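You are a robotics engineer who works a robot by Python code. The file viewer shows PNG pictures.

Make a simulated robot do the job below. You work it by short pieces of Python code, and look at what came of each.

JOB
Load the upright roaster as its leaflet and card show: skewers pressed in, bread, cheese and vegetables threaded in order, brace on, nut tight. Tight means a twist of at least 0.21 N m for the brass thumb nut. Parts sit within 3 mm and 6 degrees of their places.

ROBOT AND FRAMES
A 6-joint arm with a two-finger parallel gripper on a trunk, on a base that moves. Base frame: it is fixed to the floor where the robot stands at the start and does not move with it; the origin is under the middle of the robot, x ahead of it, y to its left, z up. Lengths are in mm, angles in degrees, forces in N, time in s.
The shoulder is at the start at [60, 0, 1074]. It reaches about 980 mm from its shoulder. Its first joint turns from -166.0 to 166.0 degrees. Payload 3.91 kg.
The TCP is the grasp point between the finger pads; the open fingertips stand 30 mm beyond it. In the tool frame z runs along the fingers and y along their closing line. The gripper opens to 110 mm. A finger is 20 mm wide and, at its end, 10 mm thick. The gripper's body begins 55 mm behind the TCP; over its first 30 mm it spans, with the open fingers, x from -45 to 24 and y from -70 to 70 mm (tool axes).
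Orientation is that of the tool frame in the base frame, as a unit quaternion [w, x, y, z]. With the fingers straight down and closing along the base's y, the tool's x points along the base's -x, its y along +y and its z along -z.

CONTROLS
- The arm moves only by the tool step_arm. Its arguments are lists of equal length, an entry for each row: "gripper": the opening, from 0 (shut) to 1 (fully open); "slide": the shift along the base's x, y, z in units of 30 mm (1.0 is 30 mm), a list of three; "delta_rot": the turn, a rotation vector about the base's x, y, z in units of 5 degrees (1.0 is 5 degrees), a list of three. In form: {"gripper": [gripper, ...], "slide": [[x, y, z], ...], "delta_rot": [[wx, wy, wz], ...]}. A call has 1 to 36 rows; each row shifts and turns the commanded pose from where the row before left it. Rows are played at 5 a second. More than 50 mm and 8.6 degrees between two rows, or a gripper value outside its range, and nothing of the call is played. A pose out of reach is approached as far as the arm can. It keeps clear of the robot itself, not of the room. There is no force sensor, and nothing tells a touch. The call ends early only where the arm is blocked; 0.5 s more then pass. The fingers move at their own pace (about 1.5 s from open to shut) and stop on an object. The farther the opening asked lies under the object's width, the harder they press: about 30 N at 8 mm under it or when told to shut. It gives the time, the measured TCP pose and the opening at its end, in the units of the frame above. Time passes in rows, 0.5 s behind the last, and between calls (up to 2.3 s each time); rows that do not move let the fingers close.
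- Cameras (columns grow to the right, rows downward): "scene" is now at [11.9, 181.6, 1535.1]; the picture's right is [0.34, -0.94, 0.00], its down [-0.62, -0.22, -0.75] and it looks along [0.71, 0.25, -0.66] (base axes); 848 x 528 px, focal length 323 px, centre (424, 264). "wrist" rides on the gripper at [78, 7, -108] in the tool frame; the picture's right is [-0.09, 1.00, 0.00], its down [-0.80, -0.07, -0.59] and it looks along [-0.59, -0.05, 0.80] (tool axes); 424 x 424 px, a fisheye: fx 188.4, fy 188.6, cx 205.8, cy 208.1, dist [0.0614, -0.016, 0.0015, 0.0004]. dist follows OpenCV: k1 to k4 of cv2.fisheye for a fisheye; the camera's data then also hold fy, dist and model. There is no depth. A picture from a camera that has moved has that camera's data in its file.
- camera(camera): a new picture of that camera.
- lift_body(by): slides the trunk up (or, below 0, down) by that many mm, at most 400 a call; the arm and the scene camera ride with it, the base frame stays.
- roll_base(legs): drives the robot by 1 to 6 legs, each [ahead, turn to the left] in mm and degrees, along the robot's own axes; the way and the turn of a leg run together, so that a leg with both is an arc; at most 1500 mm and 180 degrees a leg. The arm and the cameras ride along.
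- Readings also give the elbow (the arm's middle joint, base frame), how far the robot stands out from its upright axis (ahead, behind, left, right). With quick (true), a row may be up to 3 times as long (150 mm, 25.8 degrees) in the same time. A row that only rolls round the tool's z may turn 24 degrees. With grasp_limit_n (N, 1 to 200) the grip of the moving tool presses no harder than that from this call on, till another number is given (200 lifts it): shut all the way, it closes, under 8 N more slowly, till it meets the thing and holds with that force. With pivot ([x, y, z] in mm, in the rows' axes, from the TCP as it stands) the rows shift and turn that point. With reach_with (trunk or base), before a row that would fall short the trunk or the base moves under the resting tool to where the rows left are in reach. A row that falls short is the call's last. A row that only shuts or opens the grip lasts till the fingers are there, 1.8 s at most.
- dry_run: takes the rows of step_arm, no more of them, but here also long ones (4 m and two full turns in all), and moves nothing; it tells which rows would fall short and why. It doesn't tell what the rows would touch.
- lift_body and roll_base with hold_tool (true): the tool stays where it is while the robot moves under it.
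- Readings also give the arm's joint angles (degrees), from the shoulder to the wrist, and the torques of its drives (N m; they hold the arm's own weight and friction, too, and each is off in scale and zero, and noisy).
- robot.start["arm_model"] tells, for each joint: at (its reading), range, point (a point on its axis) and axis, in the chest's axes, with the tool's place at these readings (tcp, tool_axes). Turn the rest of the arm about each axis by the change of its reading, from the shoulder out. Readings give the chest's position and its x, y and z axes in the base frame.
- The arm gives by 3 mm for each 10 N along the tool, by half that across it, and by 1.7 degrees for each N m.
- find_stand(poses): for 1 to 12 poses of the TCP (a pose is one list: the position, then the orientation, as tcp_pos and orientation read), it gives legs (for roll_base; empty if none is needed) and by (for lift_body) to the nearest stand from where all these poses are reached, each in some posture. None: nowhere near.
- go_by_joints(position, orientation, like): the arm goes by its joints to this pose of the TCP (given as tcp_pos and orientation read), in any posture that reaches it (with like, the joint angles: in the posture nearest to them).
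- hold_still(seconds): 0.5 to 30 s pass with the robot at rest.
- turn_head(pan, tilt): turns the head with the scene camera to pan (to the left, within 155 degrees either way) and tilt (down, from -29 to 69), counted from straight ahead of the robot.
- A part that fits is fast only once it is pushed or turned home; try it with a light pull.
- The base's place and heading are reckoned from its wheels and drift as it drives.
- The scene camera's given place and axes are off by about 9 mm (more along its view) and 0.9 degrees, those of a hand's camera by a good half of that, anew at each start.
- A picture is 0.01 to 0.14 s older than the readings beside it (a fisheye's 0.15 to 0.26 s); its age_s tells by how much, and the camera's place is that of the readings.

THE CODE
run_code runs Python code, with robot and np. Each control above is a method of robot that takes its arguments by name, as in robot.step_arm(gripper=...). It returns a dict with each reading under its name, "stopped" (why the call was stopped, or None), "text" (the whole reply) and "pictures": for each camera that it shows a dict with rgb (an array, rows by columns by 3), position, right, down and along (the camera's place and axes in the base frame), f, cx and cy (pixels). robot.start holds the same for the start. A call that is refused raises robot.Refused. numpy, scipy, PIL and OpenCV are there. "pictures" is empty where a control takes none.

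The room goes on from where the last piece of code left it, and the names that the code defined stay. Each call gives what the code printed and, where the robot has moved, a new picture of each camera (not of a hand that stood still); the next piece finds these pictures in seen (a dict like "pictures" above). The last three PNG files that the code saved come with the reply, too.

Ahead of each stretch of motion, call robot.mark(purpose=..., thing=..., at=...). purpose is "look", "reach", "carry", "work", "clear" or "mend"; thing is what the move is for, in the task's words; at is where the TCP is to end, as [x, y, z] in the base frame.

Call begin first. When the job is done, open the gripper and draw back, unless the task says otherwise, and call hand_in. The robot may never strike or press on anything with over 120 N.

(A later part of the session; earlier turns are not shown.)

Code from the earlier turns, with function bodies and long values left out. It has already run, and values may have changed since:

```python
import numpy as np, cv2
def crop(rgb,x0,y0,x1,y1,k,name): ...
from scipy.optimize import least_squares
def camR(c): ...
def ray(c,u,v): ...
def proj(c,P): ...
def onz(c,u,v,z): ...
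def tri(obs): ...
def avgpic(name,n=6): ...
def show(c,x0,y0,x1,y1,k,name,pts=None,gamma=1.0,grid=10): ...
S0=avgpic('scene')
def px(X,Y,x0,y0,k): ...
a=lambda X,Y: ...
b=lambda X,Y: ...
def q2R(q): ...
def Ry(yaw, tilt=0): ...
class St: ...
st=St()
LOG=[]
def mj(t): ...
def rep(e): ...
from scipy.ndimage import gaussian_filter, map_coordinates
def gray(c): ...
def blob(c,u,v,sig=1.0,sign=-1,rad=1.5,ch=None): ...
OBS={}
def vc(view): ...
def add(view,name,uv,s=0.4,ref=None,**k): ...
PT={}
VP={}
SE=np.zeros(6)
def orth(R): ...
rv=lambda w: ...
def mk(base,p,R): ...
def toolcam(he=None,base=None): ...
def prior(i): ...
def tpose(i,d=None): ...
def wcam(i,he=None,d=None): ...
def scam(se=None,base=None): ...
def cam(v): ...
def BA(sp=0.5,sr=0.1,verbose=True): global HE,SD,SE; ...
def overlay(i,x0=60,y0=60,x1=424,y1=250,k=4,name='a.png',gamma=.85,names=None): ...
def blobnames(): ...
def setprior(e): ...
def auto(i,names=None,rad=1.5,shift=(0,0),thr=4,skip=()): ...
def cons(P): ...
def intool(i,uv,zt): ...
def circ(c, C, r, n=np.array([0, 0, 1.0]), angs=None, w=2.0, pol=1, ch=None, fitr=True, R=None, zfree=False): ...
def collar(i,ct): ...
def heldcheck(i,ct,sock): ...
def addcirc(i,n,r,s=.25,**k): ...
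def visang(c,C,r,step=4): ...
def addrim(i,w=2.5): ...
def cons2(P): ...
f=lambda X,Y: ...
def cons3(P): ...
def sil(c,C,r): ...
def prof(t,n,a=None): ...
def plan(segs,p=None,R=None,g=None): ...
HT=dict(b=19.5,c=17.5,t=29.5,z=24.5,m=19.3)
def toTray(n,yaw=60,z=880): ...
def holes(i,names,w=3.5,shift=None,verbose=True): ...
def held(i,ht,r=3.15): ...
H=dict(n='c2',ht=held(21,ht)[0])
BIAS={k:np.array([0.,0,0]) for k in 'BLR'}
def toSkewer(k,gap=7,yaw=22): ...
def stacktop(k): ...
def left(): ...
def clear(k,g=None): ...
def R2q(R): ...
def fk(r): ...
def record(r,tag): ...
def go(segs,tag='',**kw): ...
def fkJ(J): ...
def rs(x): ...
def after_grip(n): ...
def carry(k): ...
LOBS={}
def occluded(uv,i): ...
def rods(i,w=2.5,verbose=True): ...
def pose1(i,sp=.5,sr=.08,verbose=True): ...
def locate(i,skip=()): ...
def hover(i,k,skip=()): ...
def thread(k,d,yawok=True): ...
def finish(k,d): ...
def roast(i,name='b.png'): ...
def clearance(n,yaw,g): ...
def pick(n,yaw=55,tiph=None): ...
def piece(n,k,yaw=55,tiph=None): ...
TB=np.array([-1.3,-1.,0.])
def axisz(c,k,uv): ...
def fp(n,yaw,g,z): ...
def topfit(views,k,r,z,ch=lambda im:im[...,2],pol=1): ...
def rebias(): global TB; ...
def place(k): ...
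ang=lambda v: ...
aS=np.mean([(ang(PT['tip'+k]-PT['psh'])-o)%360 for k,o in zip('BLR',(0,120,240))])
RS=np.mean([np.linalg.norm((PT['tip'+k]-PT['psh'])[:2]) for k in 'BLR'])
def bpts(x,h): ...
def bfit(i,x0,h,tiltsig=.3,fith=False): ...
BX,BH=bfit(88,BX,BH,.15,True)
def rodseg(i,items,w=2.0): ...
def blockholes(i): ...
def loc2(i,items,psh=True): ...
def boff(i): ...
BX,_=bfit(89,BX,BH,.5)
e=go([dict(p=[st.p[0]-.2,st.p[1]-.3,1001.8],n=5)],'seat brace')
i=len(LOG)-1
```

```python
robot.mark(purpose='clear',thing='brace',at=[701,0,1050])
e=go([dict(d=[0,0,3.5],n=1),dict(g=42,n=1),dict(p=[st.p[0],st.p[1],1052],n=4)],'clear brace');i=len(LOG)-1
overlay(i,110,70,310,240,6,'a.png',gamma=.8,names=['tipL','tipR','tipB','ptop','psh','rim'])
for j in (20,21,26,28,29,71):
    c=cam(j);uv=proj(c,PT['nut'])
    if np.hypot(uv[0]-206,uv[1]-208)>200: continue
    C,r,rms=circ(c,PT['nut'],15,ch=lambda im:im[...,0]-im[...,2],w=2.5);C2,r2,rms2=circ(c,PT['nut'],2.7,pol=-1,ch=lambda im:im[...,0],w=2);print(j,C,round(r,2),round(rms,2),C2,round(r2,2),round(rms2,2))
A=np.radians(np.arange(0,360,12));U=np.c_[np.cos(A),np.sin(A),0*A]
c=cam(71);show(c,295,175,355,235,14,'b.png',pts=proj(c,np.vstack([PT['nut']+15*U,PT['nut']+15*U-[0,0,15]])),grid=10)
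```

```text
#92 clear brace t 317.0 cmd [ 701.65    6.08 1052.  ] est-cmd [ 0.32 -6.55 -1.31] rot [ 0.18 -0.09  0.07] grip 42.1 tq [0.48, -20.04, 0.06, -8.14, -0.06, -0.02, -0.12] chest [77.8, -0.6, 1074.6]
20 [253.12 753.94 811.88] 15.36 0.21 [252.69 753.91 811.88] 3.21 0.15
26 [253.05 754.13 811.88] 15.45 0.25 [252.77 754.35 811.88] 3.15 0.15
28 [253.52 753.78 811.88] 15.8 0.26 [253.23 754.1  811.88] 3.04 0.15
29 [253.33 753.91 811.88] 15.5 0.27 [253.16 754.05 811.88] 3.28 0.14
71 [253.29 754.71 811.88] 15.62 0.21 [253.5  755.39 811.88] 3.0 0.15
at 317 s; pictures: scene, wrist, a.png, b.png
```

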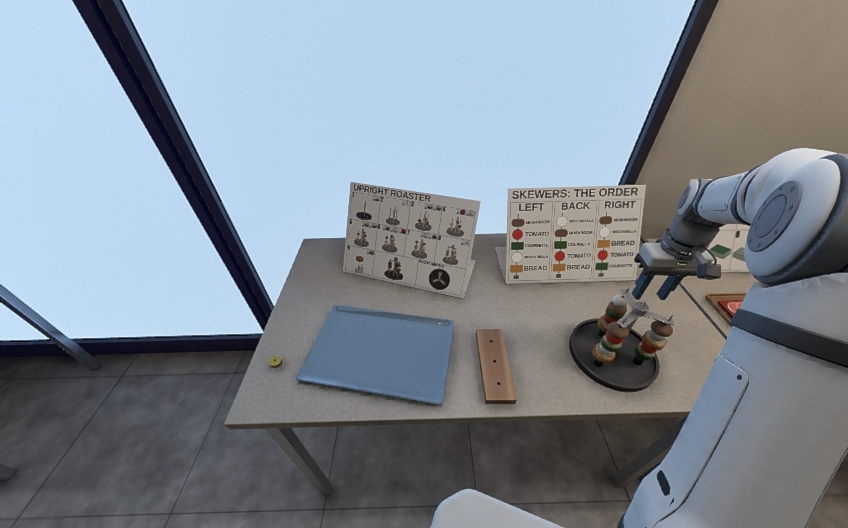

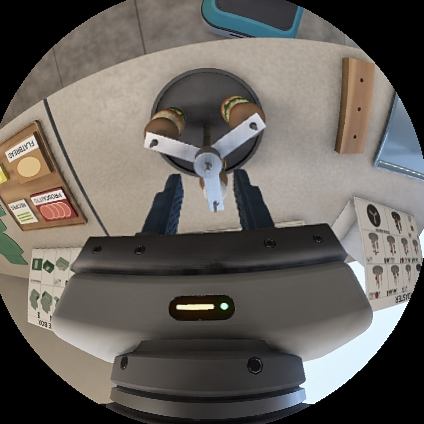

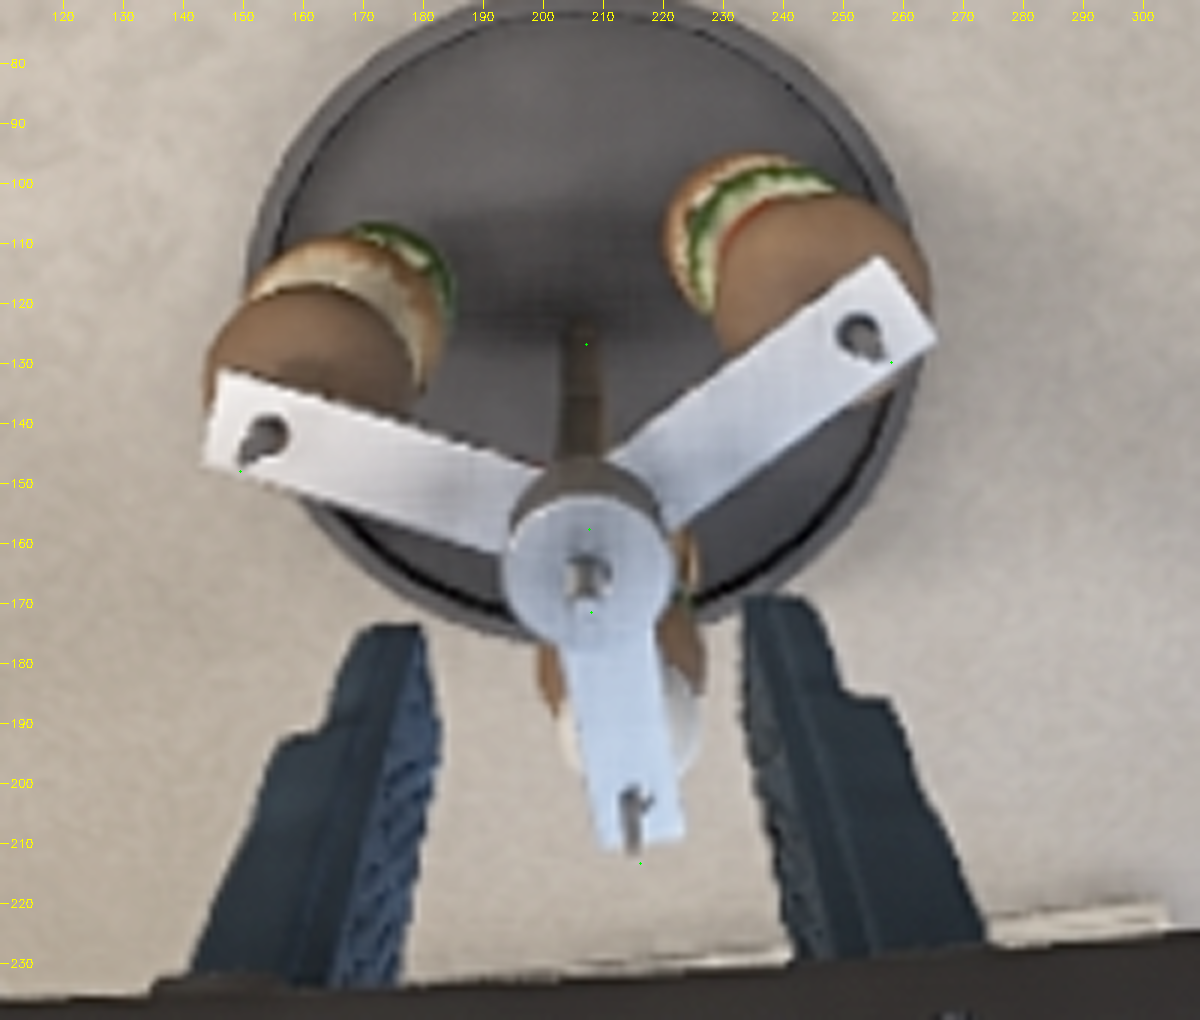

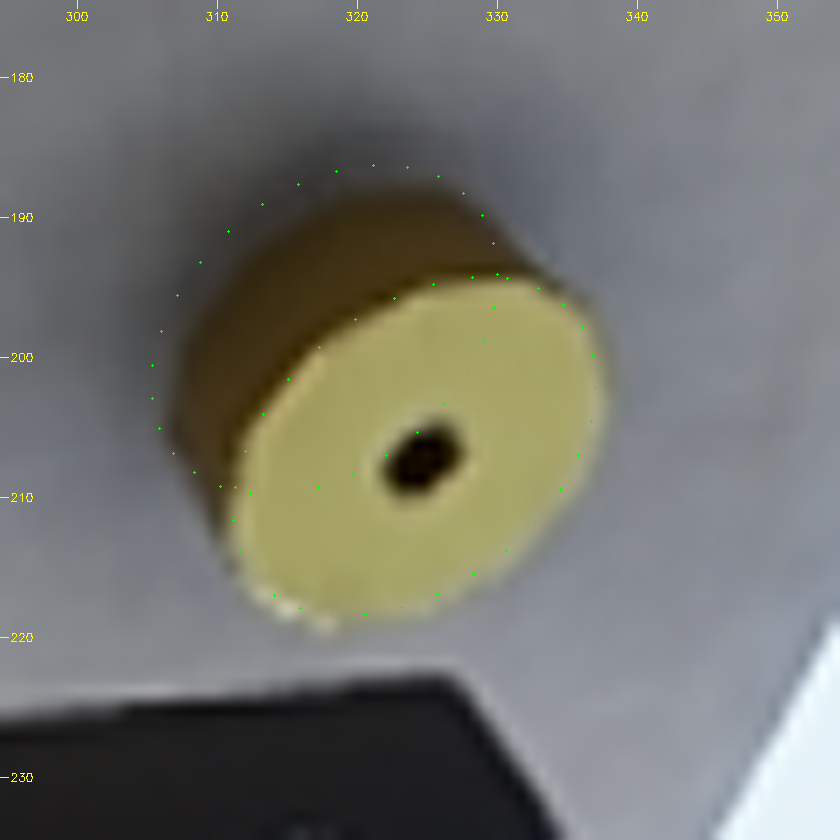

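```python
rebias();t=PT['nut']-TB
robot.mark(purpose='reach',thing='brass thumb nut',at=[253,754,830])
N=25
segs=[dict(p=[t[0],t[1],st.p[2]],R=Ry(100),g=44,n=N,a=4),dict(p=[t[0],t[1],862],n=N-3,t0=4)]
e=go(segs,'above nut');i=len(LOG)-1;print(e['r']['joint angles'])
c=cam(i)
show(c,160,130,260,220,10,'a.png',pts=proj(c,np.vstack([PT['nut']+15.4*U,PT['nut']+15.4*U-[0,0,12]])),grid=10)
```

```text
bias [ 0.16 -5.79  0.  ]
#93 above nut t 322.8 cmd [253.95 760.67 862.  ] est-cmd [-0.18 -5.95 -0.3 ] rot [0.07 0.22 0.12] grip 43.8 tq [0.29, -30.7, 0.0, -8.11, -0.05, -0.02, -0.1] chest [77.6, -0.5, 1074.6]
[-72.1, 73.0, 0.0, 36.7, 0.2, 70.3, -19.1]
at 323 s; pictures: scene, wrist, a.png
```

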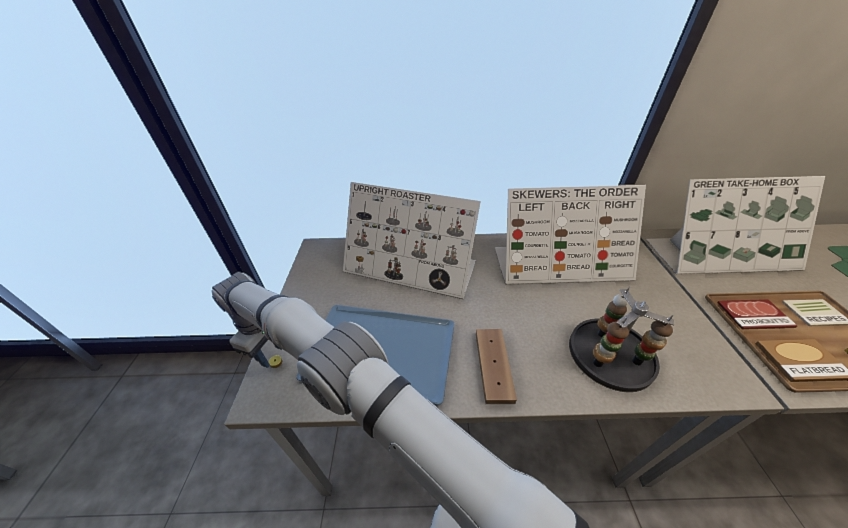

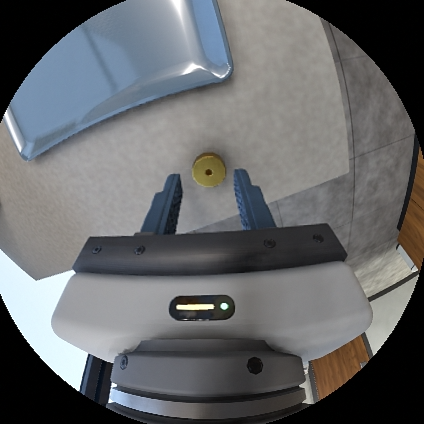

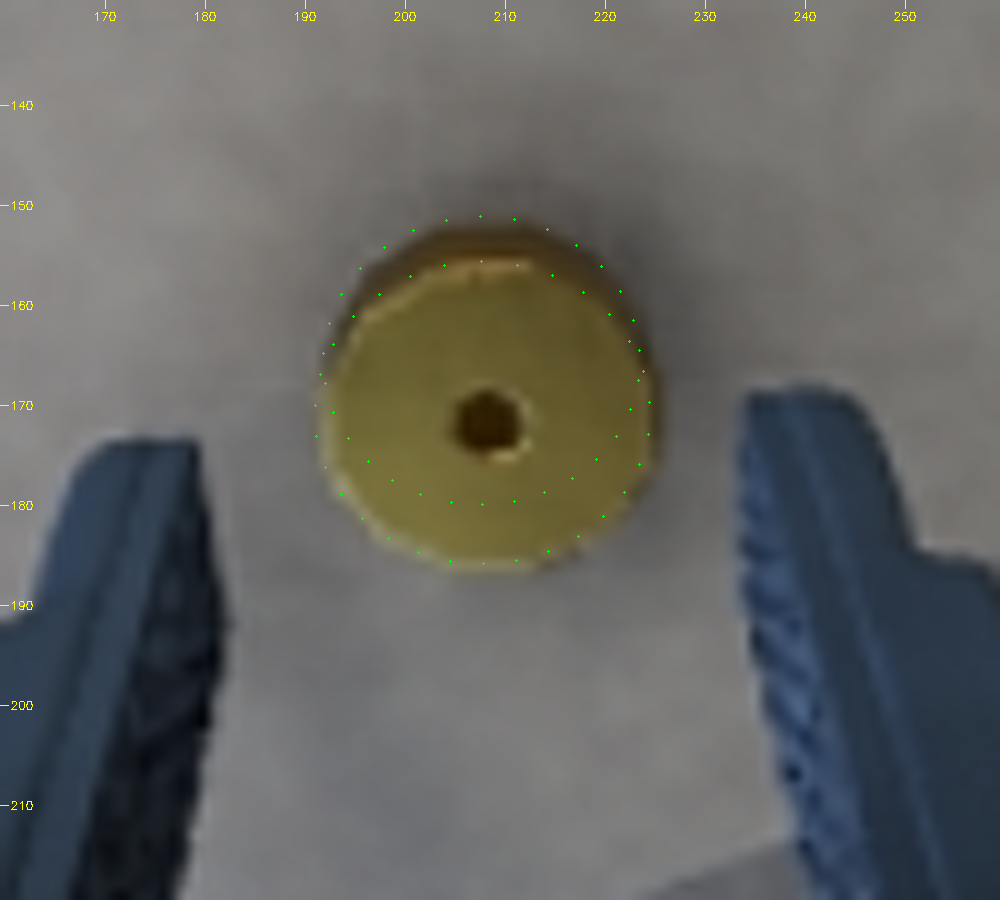

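```python
ob=[]
for j in (20,26,28,29,71,93):
    c=cam(j);C,r,rms=circ(c,PT['nut'],3.1,pol=-1,ch=lambda im:im[...,0],w=2);ob.append((c,*proj(c,C)))
P,res=tri(ob);print(P,res);print(tri(ob[-2:]),tri(ob[:4]))
p,R=tpose(93);c=cam(93);C,r,rms=circ(c,P,3.1,pol=-1,ch=lambda im:im[...,0],w=2);print(C,r,R.T@(C-p))
PT['nut']=C;d=C-p
zt=C[2]-9.5+30
e=go([dict(d=[d[0],d[1],zt-p[2]],g=40,n=5),dict(g=0,n=1),dict(n=2)],'grip nut',grasp_limit_n=20);i=len(LOG)-1
p,R=tpose(i);ht=R.T@(PT['nut']-p);print(ht,held(i,ht))
tc=toolcam(base=e['W']);show(tc,160,140,260,230,10,'a.png',pts=proj(tc,np.vstack([held(i,ht)[0]+15.4*U,held(i,ht)[0]+15.4*U+[0,0,12]])),grid=10)
```

```text
[253.11 754.13 812.26] [0.5, 0.08, 0.34, 0.33, 0.6, 0.57]
(array([253.04, 754.11, 813.15]), [0.24, 0.24]) (array([252.97, 754.1 , 811.88]), [0.31, 0.22, 0.23, 0.16])
[252.76 754.65 812.26] 3.087964166553217 [-0.02  0.83 49.45]
#94 grip nut t 325.5 cmd [252.94 760.6  833.06] est-cmd [-0.31 -6.09  0.06] rot [0.08 0.18 0.09] grip 30.6 tq [0.32, -30.24, -0.04, -7.96, -0.08, -0.03, -0.1] chest [77.6, -0.5, 1074.6]
[-0.08 -0.21 20.86] (array([-0.69, -0.49, 20.86]), np.float64(3.2486865171213406), 0.2544062915141419)
at 326 s; pictures: scene, wrist, a.png
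```

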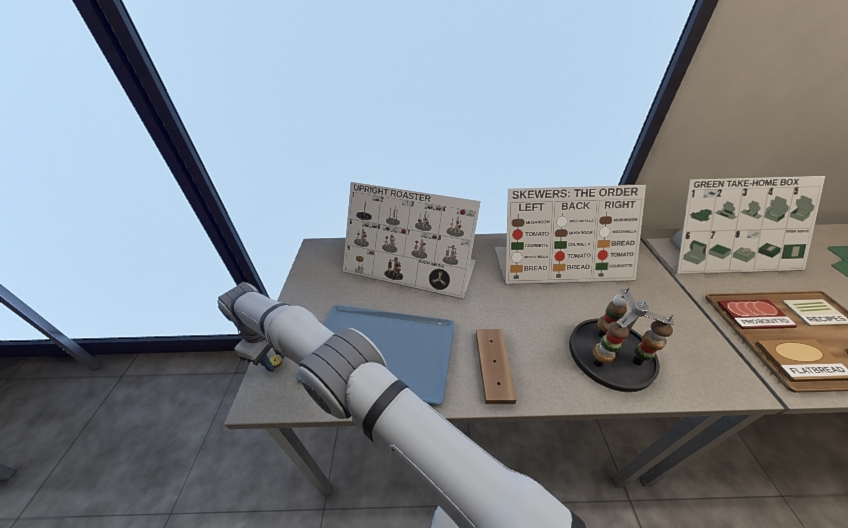

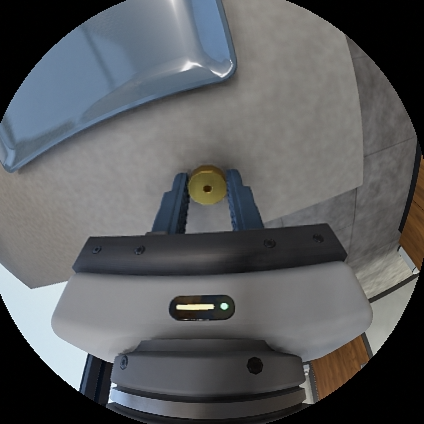

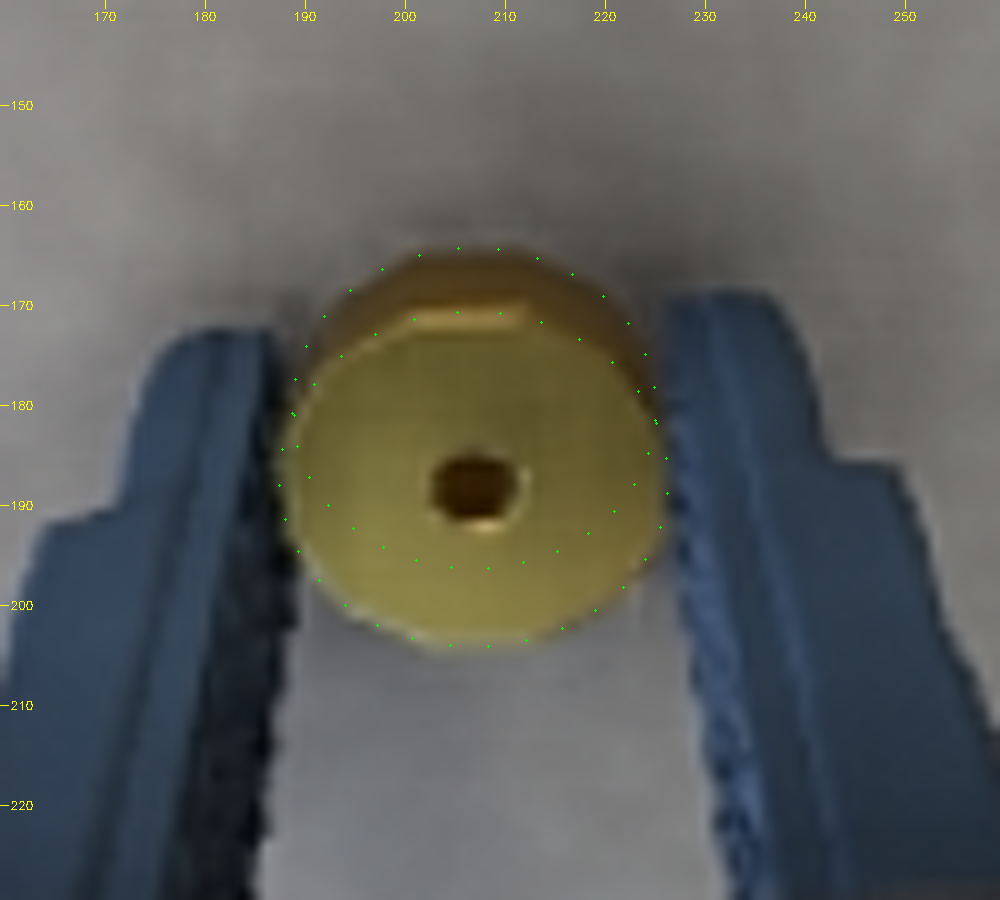

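```python
H.update(n='n0',ht=held(94,ht)[0]);HT['n']=15
rebias();R=Ry(160)
t=PT['ptop']-R@(H['ht']*[1,1,0])-BIAS['B'];t[2]=PT['ptop'][2]+7+36
N=25
segs=[dict(p=[st.p[0],st.p[1],900],n=5),dict(p=[t[0],t[1],900],R=R,n=N,a=4,t0=3),dict(p=[t[0],t[1],1056],n=14,t0=3),dict(p=t,n=3,ov=1)]
P=np.array(plan(segs)[1]);print(P[::3],np.linalg.norm(np.diff(P,axis=0),axis=1).max())
robot.mark(purpose='carry',thing='brass thumb nut onto the post',at=[701,0,1034])
e=go(segs,'nut over post');i=len(LOG)-1;print(e['r']['joint angles'])
overlay(i,110,70,310,240,6,'a.png',gamma=.8,names=['tipL','tipR','tipB','ptop','psh','rim'])
show(e['S'],610,265,680,335,13,'b.png',gamma=.8)
```

```text
bias [-0.05 -6.19 -0.  ]
[[ 252.94  760.6   833.06]
 [ 252.94  760.6   876.44]
 [ 275.39  722.84  918.42]
 [ 338.48  616.72  961.4 ]
 [ 402.64  508.8  1010.52]
 [ 466.8   400.89 1047.36]
 [ 530.96  292.98 1056.  ]
 [ 595.12  185.06 1056.  ]
 [ 659.28   77.15 1056.  ]
 [ 700.98    7.   1056.  ]
 [ 702.05    5.21 1044.76]] 45.0207512720583
#95 nut over post t 331.9 cmd [ 702.05    5.21 1044.76] est-cmd [ 1.24 -6.57 -0.43] rot [-0.09  0.28  0.03] grip 30.6 tq [0.15, -21.22, 0.08, -8.18, -0.07, 0.02, -0.07] chest [77.9, -0.5, 1074.6]
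[10.0, 29.4, 0.0, 91.2, -0.1, 59.7, -161.0]
at 332 s; pictures: scene, wrist, a.png, b.png
```

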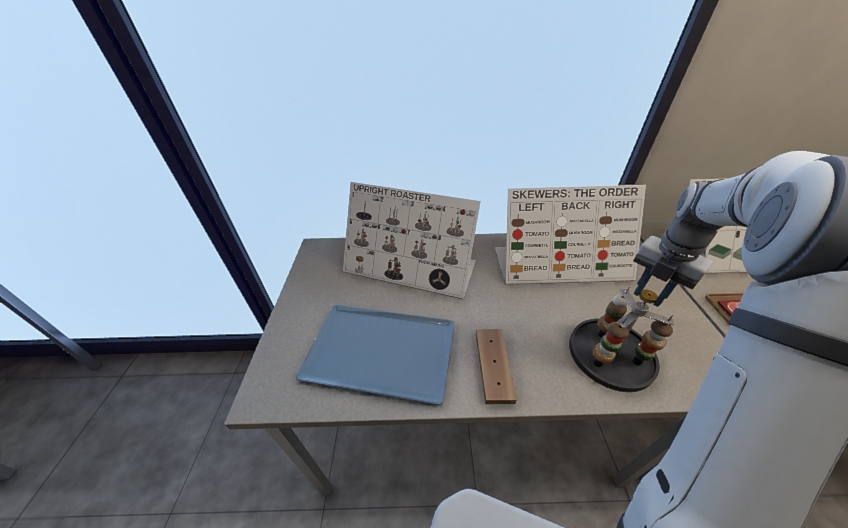

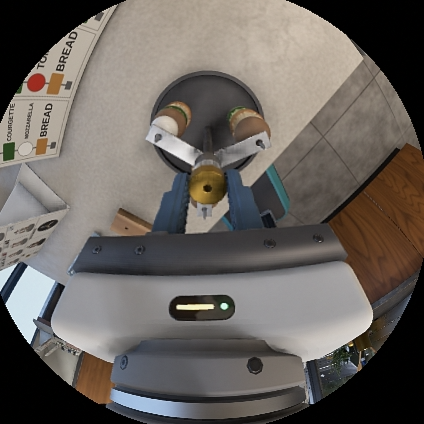

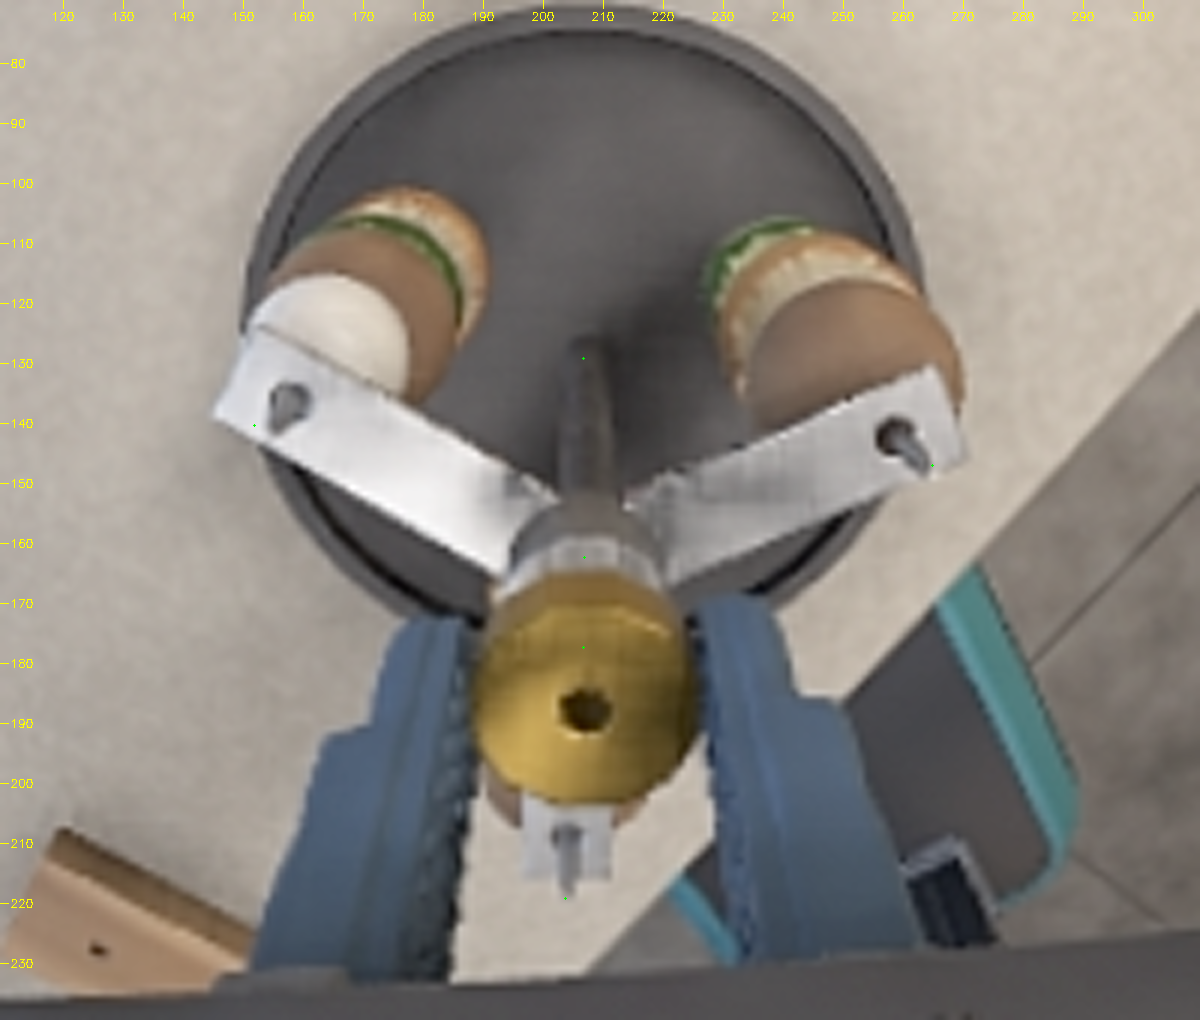

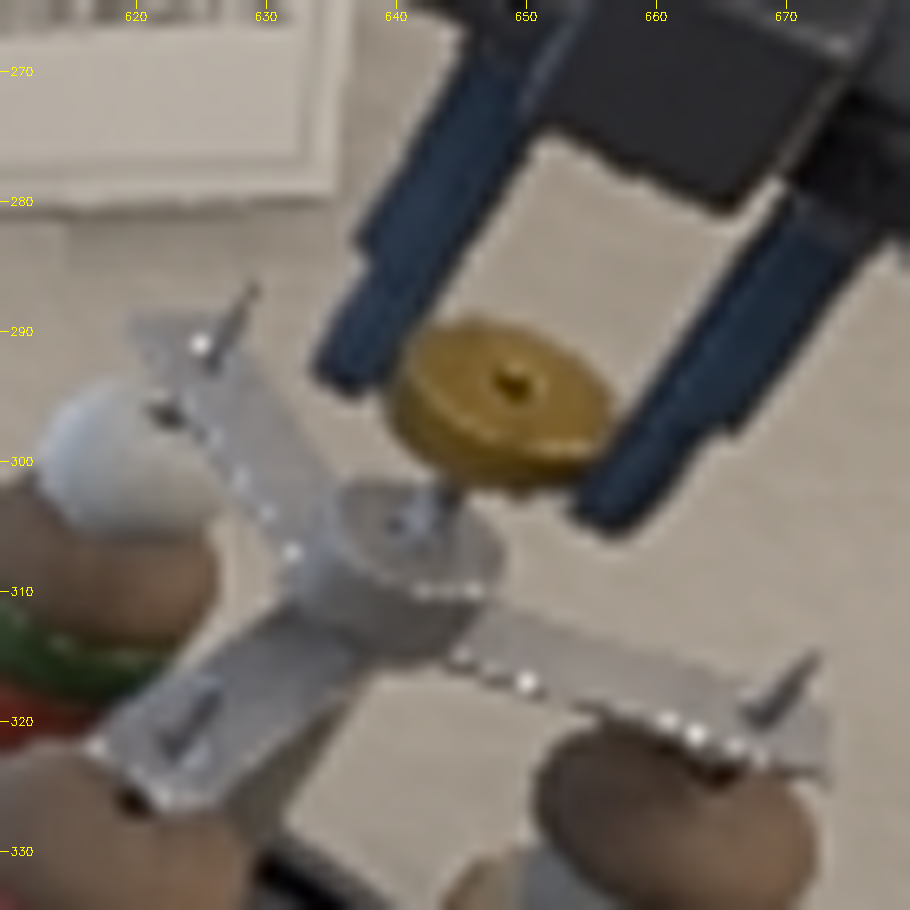

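```python
def arcs(c,C,a0,a1,step=5):
    # angles for circ() about the direction from C toward the camera
    v=c['position']-C;a=np.degrees(np.arctan2(-v[1],-v[0]));return a+np.arange(a0,a1+1,step)
def loc3(i,known=True,hubarc=(-60,60),verbose=True):
    for it in range(3):
        c=cam(i);it_=[(k,PT['tip'+k],2,976,985) for k in 'BLR' if proj(c,PT['tip'+k])[1]<228]+[('P',PT['psh'],6,860,900)]
        o=rodseg(i,it_);blockholes(i) if not known else None
        if known:
            for k in 'BLR':
                C,r,rms=circ(c,PT['A'+k],3.55,angs=arcs(c,PT['A'+k],-125,125),pol=-1,fitr=False,w=1.8);OBS.pop((i,'A'+k),None)
                if rms<.33 and proj(c,C)[1]<226: OBS[(i,'A'+k)]=tuple(proj(c,C))+(.25,)
            if hubarc:
                C,r,rms=circ(c,PT['HT'],13.9,angs=arcs(c,PT['HT'],*hubarc),pol=1,fitr=False,w=1.8);OBS[(i,'HT')]=tuple(proj(c,C))+(.4,)
        if it:
            C,r,rms2=circ(c,PT['rim'],96.2,angs=arcs(c,PT['rim'],-65,65,3),w=1.5,pol=-1,fitr=False);OBS[(i,'rim')]=tuple(proj(c,C))+(.4,)
        pose1(i,1.,.12,it==2 and verbose)
    if verbose: print(o,[n for v,n in OBS if v==i])
loc3(92,False);c=cam(92)
for k in 'BLR':
    C0=np.r_[PT['tip'+k][:2],970.6];C,r,rms=circ(c,C0,3.55,angs=arcs(c,C0,-125,125),pol=-1,fitr=False,w=1.8);PT['A'+k]=C;print(k,C-C0,rms)
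C0=np.r_[PT['psh'][:2],987.8];C,r,rms=circ(c,C0,13.9,angs=arcs(c,C0,-100,100),pol=1,w=1.8);PT['HT']=C;print(C-C0,r,rms)
loc3(95,hubarc=(-50,50))
def nutoff(i):
    p,R=tpose(i);h=held(i,H['ht'],3.1);tc=toolcam(base=LOG[i]['W'])
    o=circ(tc,h[0],15.5,pol=0,w=1.5,R=np.eye(3),ch=lambda im:im[...,0]-im[...,2],angs=np.arange(70,291,5))
    print('hole',h,'outer',o);d=PT['ptop']-(p+R@(h[0]+[0,0,12]));print('post - nut underside',d,'in tool',R.T@d);return d
d=nutoff(95)
overlay(95,130,110,290,230,7,'a.png',gamma=.8,names=['tipL','tipR','tipB','ptop','AB','AL','AR','HT'])
```

```text
pose 92 [-0.62  1.1  -0.01  0.02 -0.08 -0.  ] res [-0.5  0.4 -0.   0.   0.2 -0.3 -0.3  1.7 -0.2 -0.4  0.4 -0.6]
[('B', 0.1, 106), ('L', 0.2, 61), ('R', -0.1, 116), ('P', 0.2, 23)] ['h1_', 'h2_', 'h3_', 'rim']
B [-0.48  0.99  0.  ] 0.19147807473304485
L [-0.18  0.4   0.  ] 0.1217951208397265
R [-0.22  0.93  0.  ] 0.1418373333214959
[-0.17  0.85  0.  ] 13.919572963257364 0.2042037436827948
pose 95 [ 2.09 -0.1   1.68  0.01  0.05  0.02] res [-0.7 -0.5  0.4  1.   0.   0.2  1.3  0.4 -0.1  0.5  1.4  0.7 -1.3  0.3]
[('B', -0.4, 72), ('L', -0.2, 49), ('R', 0.4, 94), ('P', -0.1, 15)] ['HT', 'rim', 'AB', 'AL', 'AR']
hole (array([-0.39, -0.33, 20.86]), np.float64(3.400522066418498), 0.1943881033247043) outer (array([-0.3 , -0.23, 20.86]), np.float64(15.290019061188097), 0.212371707869467)
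post - nut underside [ -3.63   1.07 -11.39] in tool [-3.72  0.19 11.41]
at 332 s; pictures: a.png
```

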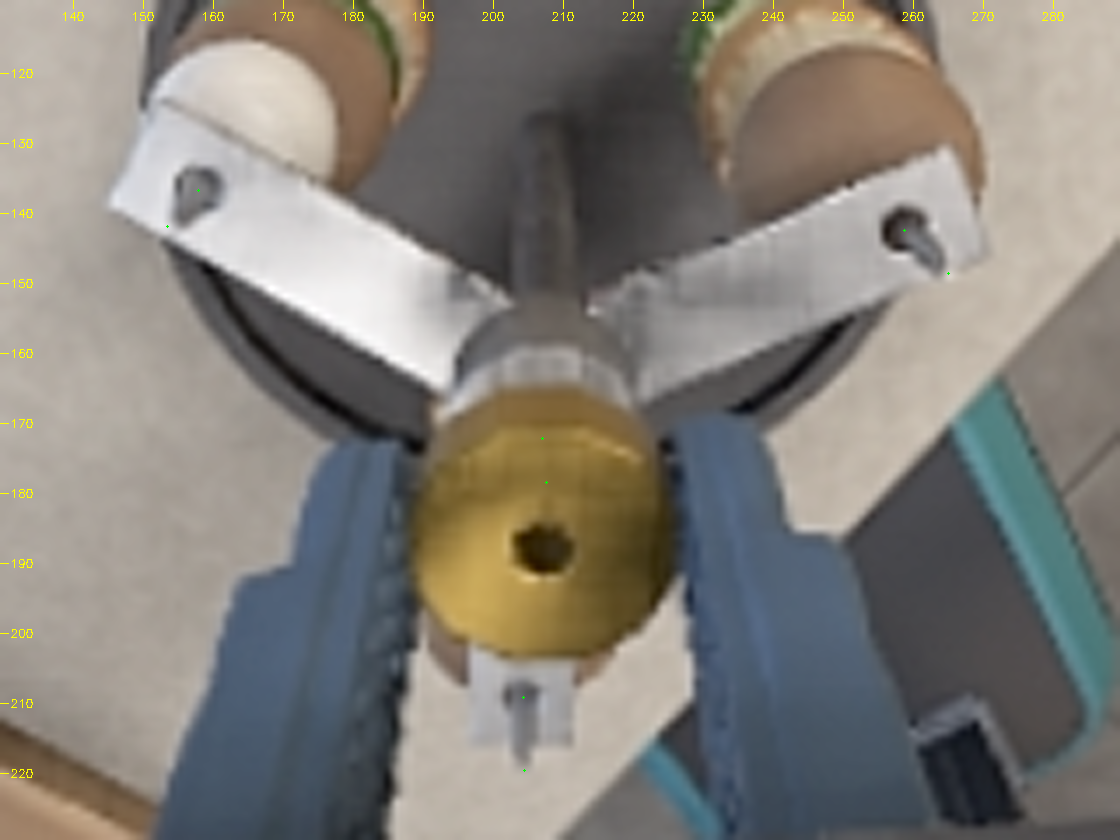

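```python
def nearfit(i,hub=True,verbose=True):
    # returns tool pose (world) from rods + rigid brace; brace offset/height free
    ks=[k for k in 'BLR' if (i,'A'+k) in OBS];U_=np.array([OBS[(i,'A'+k)][:2] for k in ks]);LL=LOBS[i][:]
    def f(x):
        c=wcam(i,None,x[:6]);ctr=np.r_[PT['psh'][:2]+x[6:8],970.3+x[8]]
        Q=np.array([ctr+RS*np.array([np.cos(a),np.sin(a),0]) for a in [np.radians(aS+120*'BLR'.index(k)+x[9]) for k in ks]])
        o=[x[:2]/3,[x[2]/.8],x[3:6]/.15,x[6:8]/.35,[x[8]/1.5,x[9]/.6],((proj(c,Q)-U_)/.2).ravel(),[(proj(c,l[0])-l[2])@l[1]/.25 for l in LL]]
        if hub and (i,'HT') in OBS: o.append((proj(c,ctr+[0,0,BH])-OBS[(i,'HT')][:2])/.4)
        return np.concatenate(o)
    s=least_squares(f,np.zeros(10),loss='soft_l1',f_scale=1.5);VP[i]=s.x[:6]
    if verbose: print('near',i,s.x,s.fun[10:].round(1),'sd',np.sqrt(np.diag(np.linalg.inv(s.jac.T@s.jac)))[[0,1,2,8]])
    return s.x
for k in 'BLR': OBS[(92,'A'+k)]=tuple(proj(cam(92),PT['A'+k]))+(.25,)
OBS[(92,'HT')]=tuple(proj(cam(92),PT['HT']))+(.3,)
nearfit(92);nearfit(95);d=nutoff(95)
tc=toolcam(base=LOG[95]['W']);h=held(95,H['ht'],3.1)[0]
A12=np.radians(np.arange(15,375,30));U12=np.c_[np.cos(A12),np.sin(A12),0*A12]*15.3/np.cos(np.radians(15))
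show(tc,180,150,235,210,16,'a.png',pts=proj(tc,np.vstack([h+U12,h+U12+[0,0,12]])),grid=10)
```

```text
near 92 [-0.61  0.96  0.06  0.03  0.02  0.02 -0.18  0.7  -0.21  0.21] [-0.7 -0.1  0.1 -0.  -0.3  0.4 -0.3 -0.2 -0.2 -0.7 -0.1 -0.4] sd [0.27 0.29 0.71 0.78]
near 95 [ 2.57 -0.39  0.34  0.02  0.04 -0.05  0.17  0.6  -1.32  0.05] [ 0.3 -0.5  0.9  0.8  0.   0.2  0.   0.7  0.   0.5 -0.6 -0.5] sd [0.26 0.27 0.77 0.85]
hole (array([-0.39, -0.33, 20.86]), np.float64(3.400522066418498), 0.1943881033247043) outer (array([-0.3 , -0.23, 20.86]), np.float64(15.290019061188097), 0.212371707869467)
post - nut underside [ -4.11   1.35 -10.04] in tool [-4.27  0.1  10.06]
at 332 s; pictures: a.png
```

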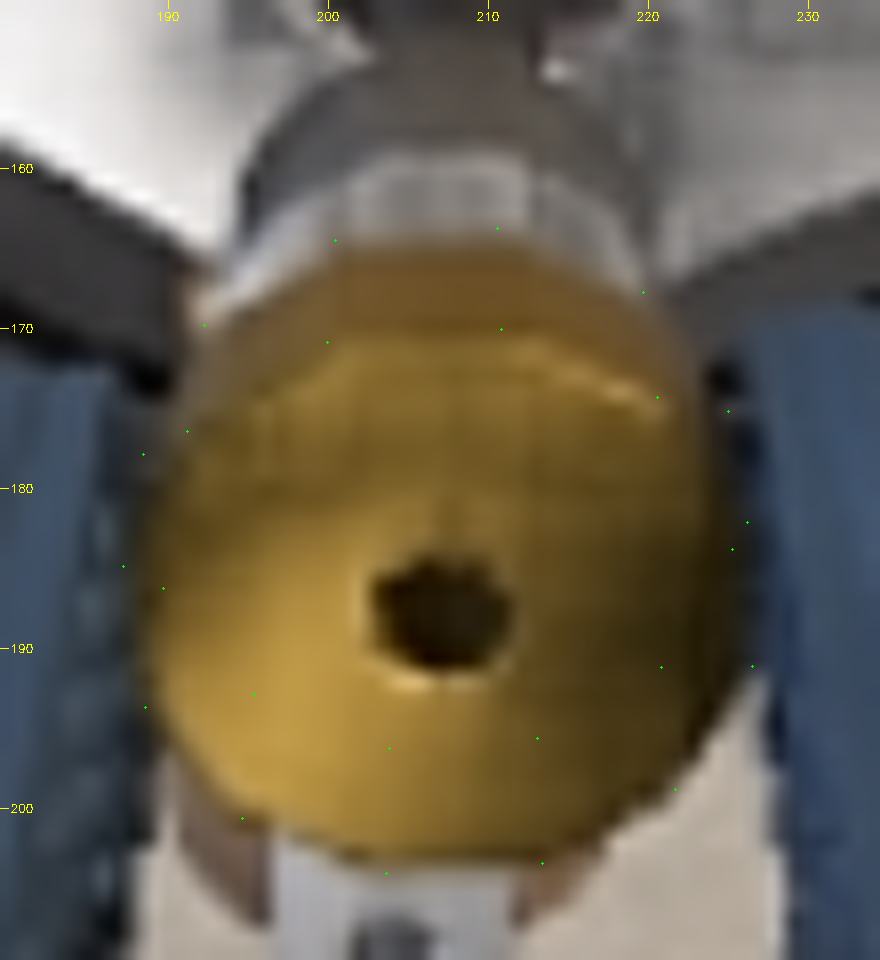

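```python
def scam2(i):
    S=LOG[i]['S'];Rz=camR(S)@camR(S0).T
    return mk(S,S['position']+Rz@SE[:3],Rz@rv(SE[3:])@camR(S0))
Sa=scam2(93);Sb=scam2(95)
p,R=tpose(95);nt=p+R@held(95,H['ht'],3.1)[0]
u,z=blob(Sb,648.8,294.2,sig=1.0,ch=0);print('nut hole',u,'pred',proj(Sb,nt),'if on axis',proj(Sb,np.r_[PT['ptop'][:2],nt[2]]))
pts=np.array([PT['tipB'],PT['tipL'],PT['tipR'],PT['ptop'],PT['HT']])
show(Sa,610,275,680,335,14,'a.png',pts=proj(Sa,pts))
show(Sb,610,275,680,335,14,'b.png',pts=proj(Sb,np.vstack([pts,nt])))
print(proj(Sa,pts),proj(Sb,pts))
```

```text
nut hole (np.float64(649.05), np.float64(294.4)) pred [648.96 293.78] if on axis [648.18 294.81]
[[628.28 286.16]
 [625.95 316.18]
 [671.92 314.08]
 [643.71 301.59]
 [640.66 305.71]] [[628.3  286.16]
 [625.96 316.21]
 [671.96 314.1 ]
 [643.73 301.61]
 [640.68 305.73]]
at 332 s; pictures: a.png, b.png
```

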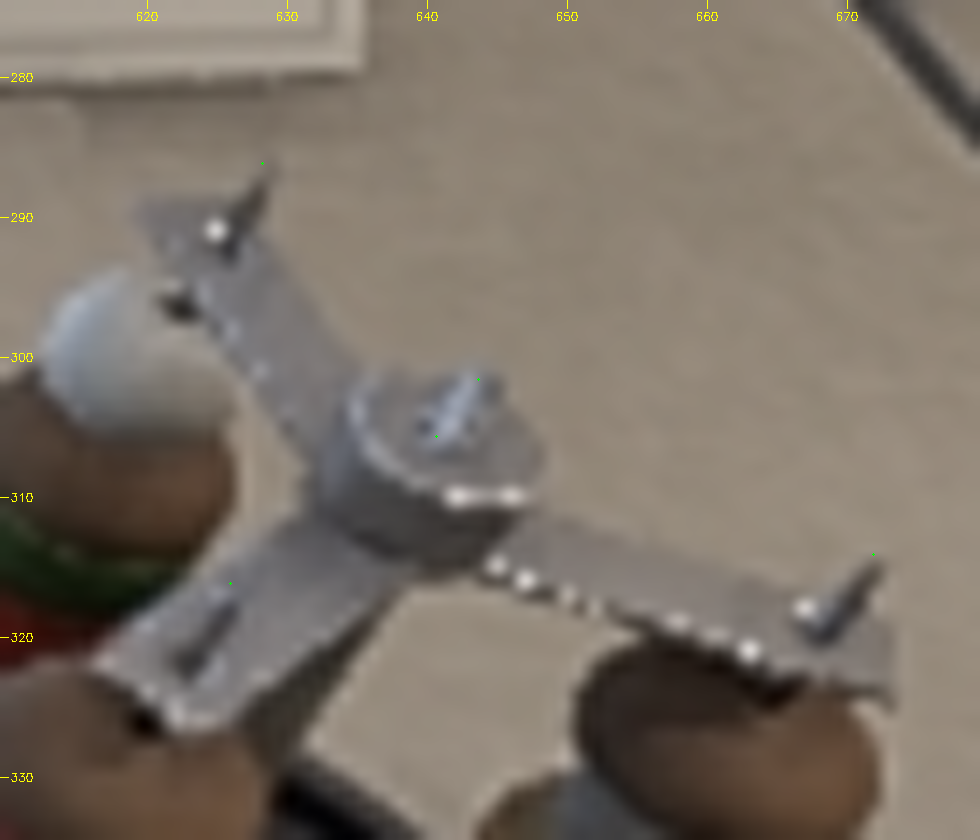

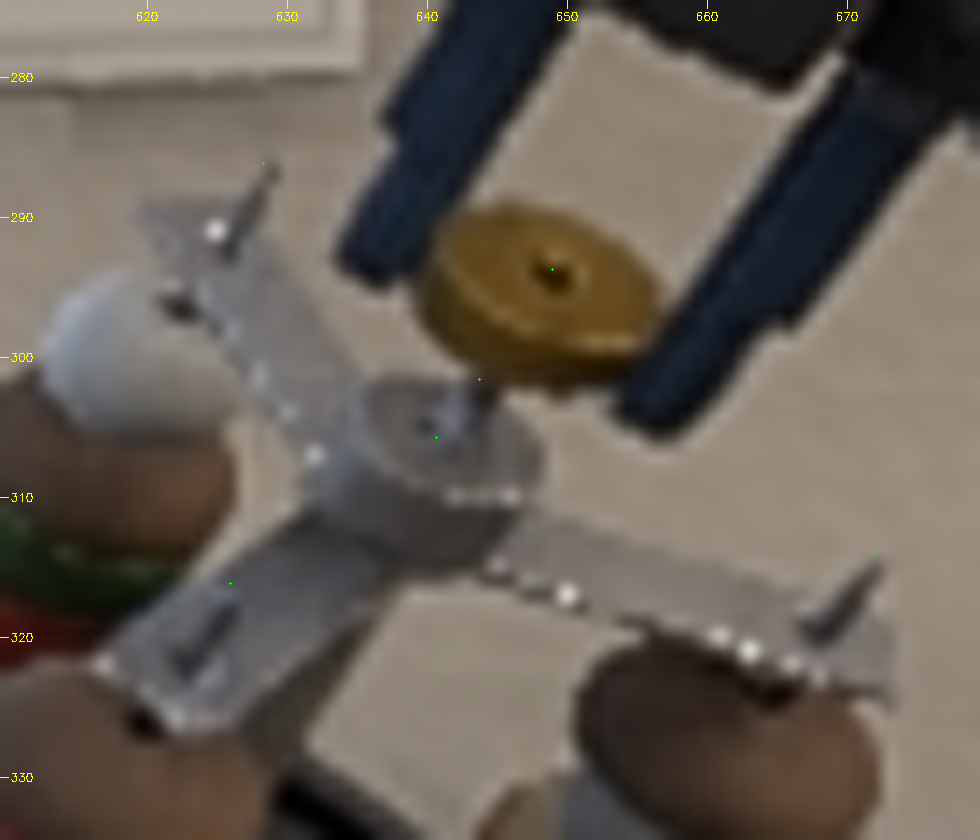

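```python
e=go([dict(d=[-3.9,1.25,-5],n=3)],'nut on axis');i=len(LOG)-1
VP[i]=VP[95].copy();loc3(i,hubarc=(-35,35));x=nearfit(i,hub=False);d=nutoff(i)
overlay(i,130,110,290,230,7,'a.png',gamma=.8,names=['tipL','tipR','tipB','ptop','AB','AL','AR','HT'])
show(e['S'],610,275,680,335,14,'b.png',gamma=.8)
```

```text
#96 nut on axis t 332.8 cmd [ 698.15    6.46 1039.76] est-cmd [ 0.26 -6.66  0.05] rot [-0.11  0.25  0.05] grip 30.6 tq [0.25, -21.36, -0.06, -7.99, -0.06, -0.03, -0.12] chest [77.8, -0.6, 1074.6]
pose 96 [ 2.88  0.55  0.48 -0.03  0.06 -0.02] res [-1.6  0.1  0.2  1.   0.4  0.2  1.4 -0.1 -0.5  1.   2.3  1.3 -2.  -0.7]
[('B', -0.7, 73), ('L', -0.4, 49), ('R', 0.6, 75), ('P', 0.2, 18)] ['HT', 'rim', 'AB', 'AL', 'AR']
near 96 [ 3.54  0.2   0.06 -0.06  0.07 -0.11  0.41  0.46 -0.22  0.06] [ 0.3 -0.5  1.1  0.4 -0.4  0.4  0.5  1.4  0.  -0.4] sd [0.27 0.27 0.71 0.77]
hole (array([-0.43, -0.31, 20.86]), np.float64(3.4198781031996788), 0.22208348237975856) outer (array([-0.4 , -0.31, 20.86]), np.float64(15.20276179520754), 0.2729281666191395)
post - nut underside [-0.15 -0.32 -5.24] in tool [-0.01  0.33  5.24]
at 333 s; pictures: scene, wrist, a.png, b.png
```

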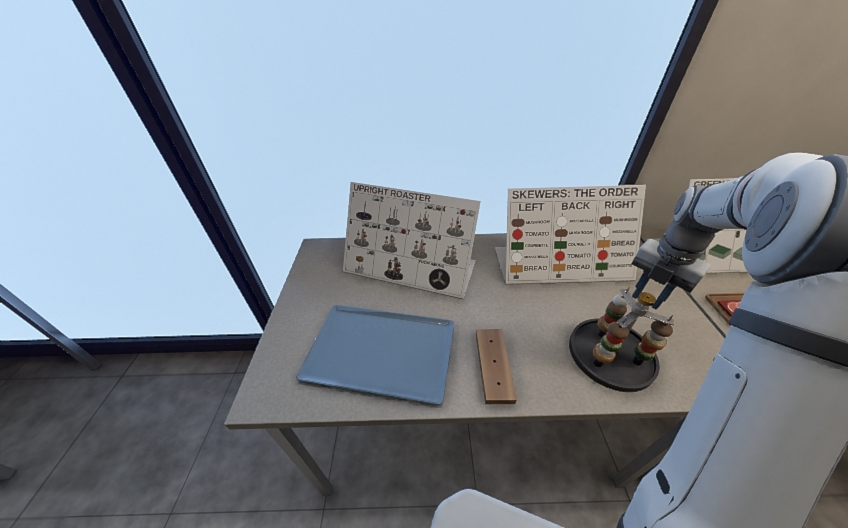

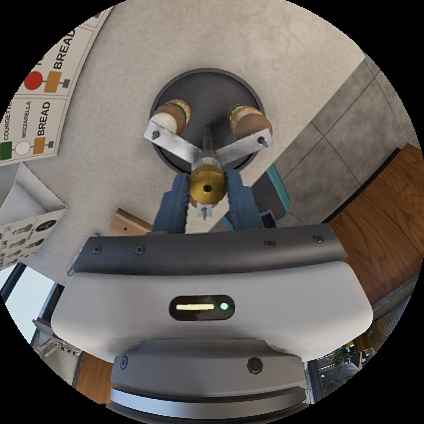

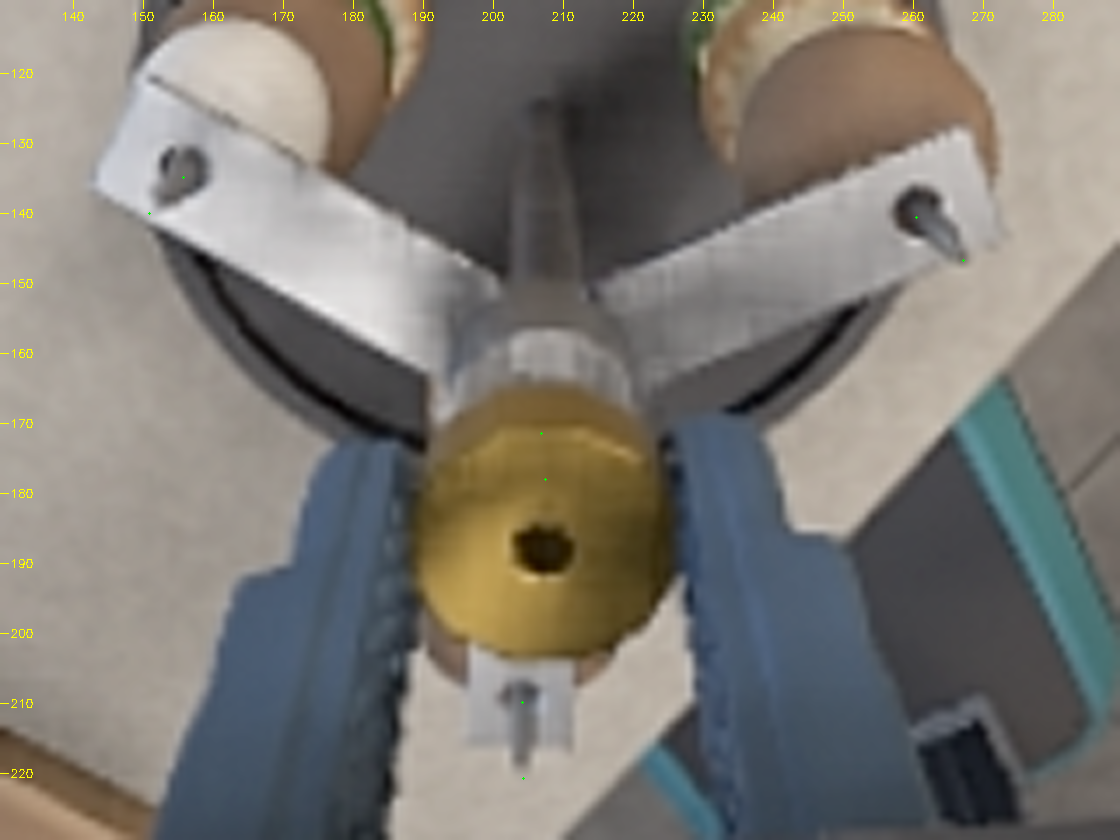

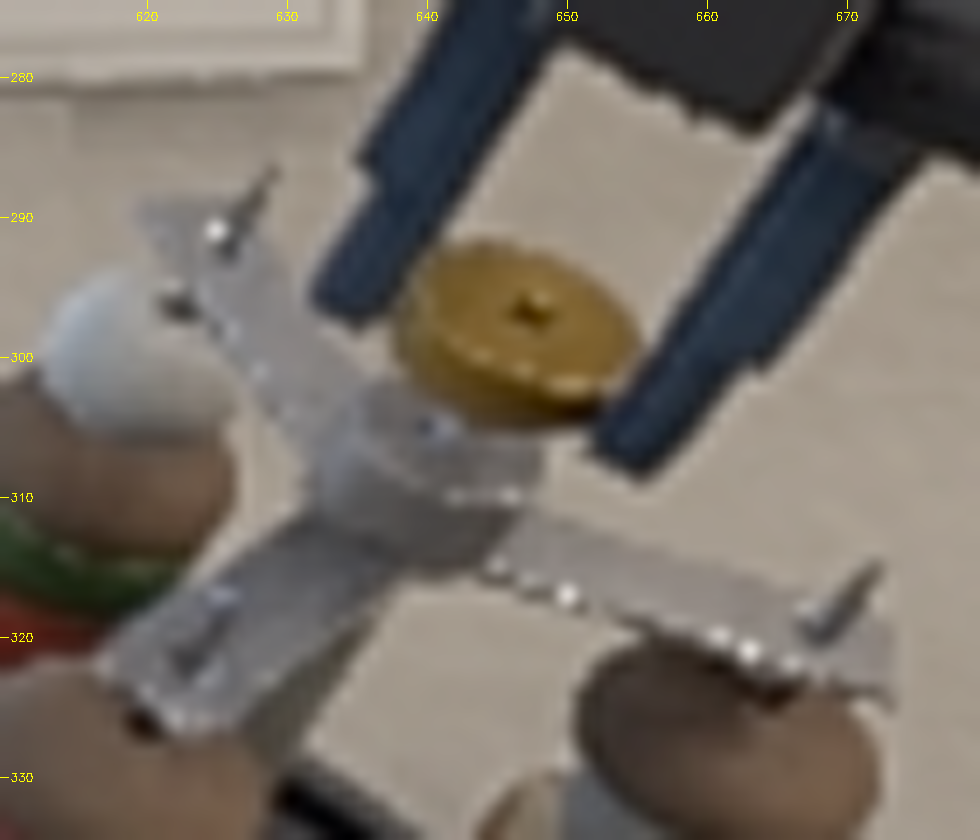

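```python
e=go([dict(d=[-.1,-.25,-7.5],n=4)],'nut on thread');i=len(LOG)-1
VP[i]=VP[96].copy();loc3(i,hubarc=None,verbose=False);x=nearfit(i,hub=False);d=nutoff(i);print(e['pp'],e['r']['tcp_pos'])
overlay(i,130,110,290,230,7,'a.png',gamma=.8,names=['tipL','tipR','tipB','ptop','AB','AL','AR','HT'])
show(e['S'],610,275,680,335,14,'b.png',gamma=.8)
```

```text
#97 nut on thread t 334.5 cmd [ 698.05    6.21 1032.26] est-cmd [ 0.8  -6.43 -0.55] rot [-0.11  0.07  0.01] grip 29.5 tq [0.27, -21.02, -0.08, -8.12, -0.07, 0.01, -0.09] chest [77.8, -0.5, 1074.6]
near 97 [ 2.69  0.23  0.   -0.05  0.06 -0.12  0.39  0.54 -0.04  0.03] [ 0.3 -0.4  1.   0.3 -0.3  0.4  0.3  1.8 -0.1 -0.3] sd [0.24 0.26 0.71 0.76]
hole (array([-1.23, -0.33, 20.86]), np.float64(3.116200283486816), 0.2776245026984289) outer (array([-0.27, -0.19, 20.86]), np.float64(15.138178868067468), 0.3166837218366364)
post - nut underside [ 0.89 -0.64  2.91] in tool [ 1.06  0.31 -2.91]
[ 698.85   -0.22 1031.71] [699.8, -0.4, 1031.7]
at 335 s; pictures: scene, wrist, a.png, b.png
```

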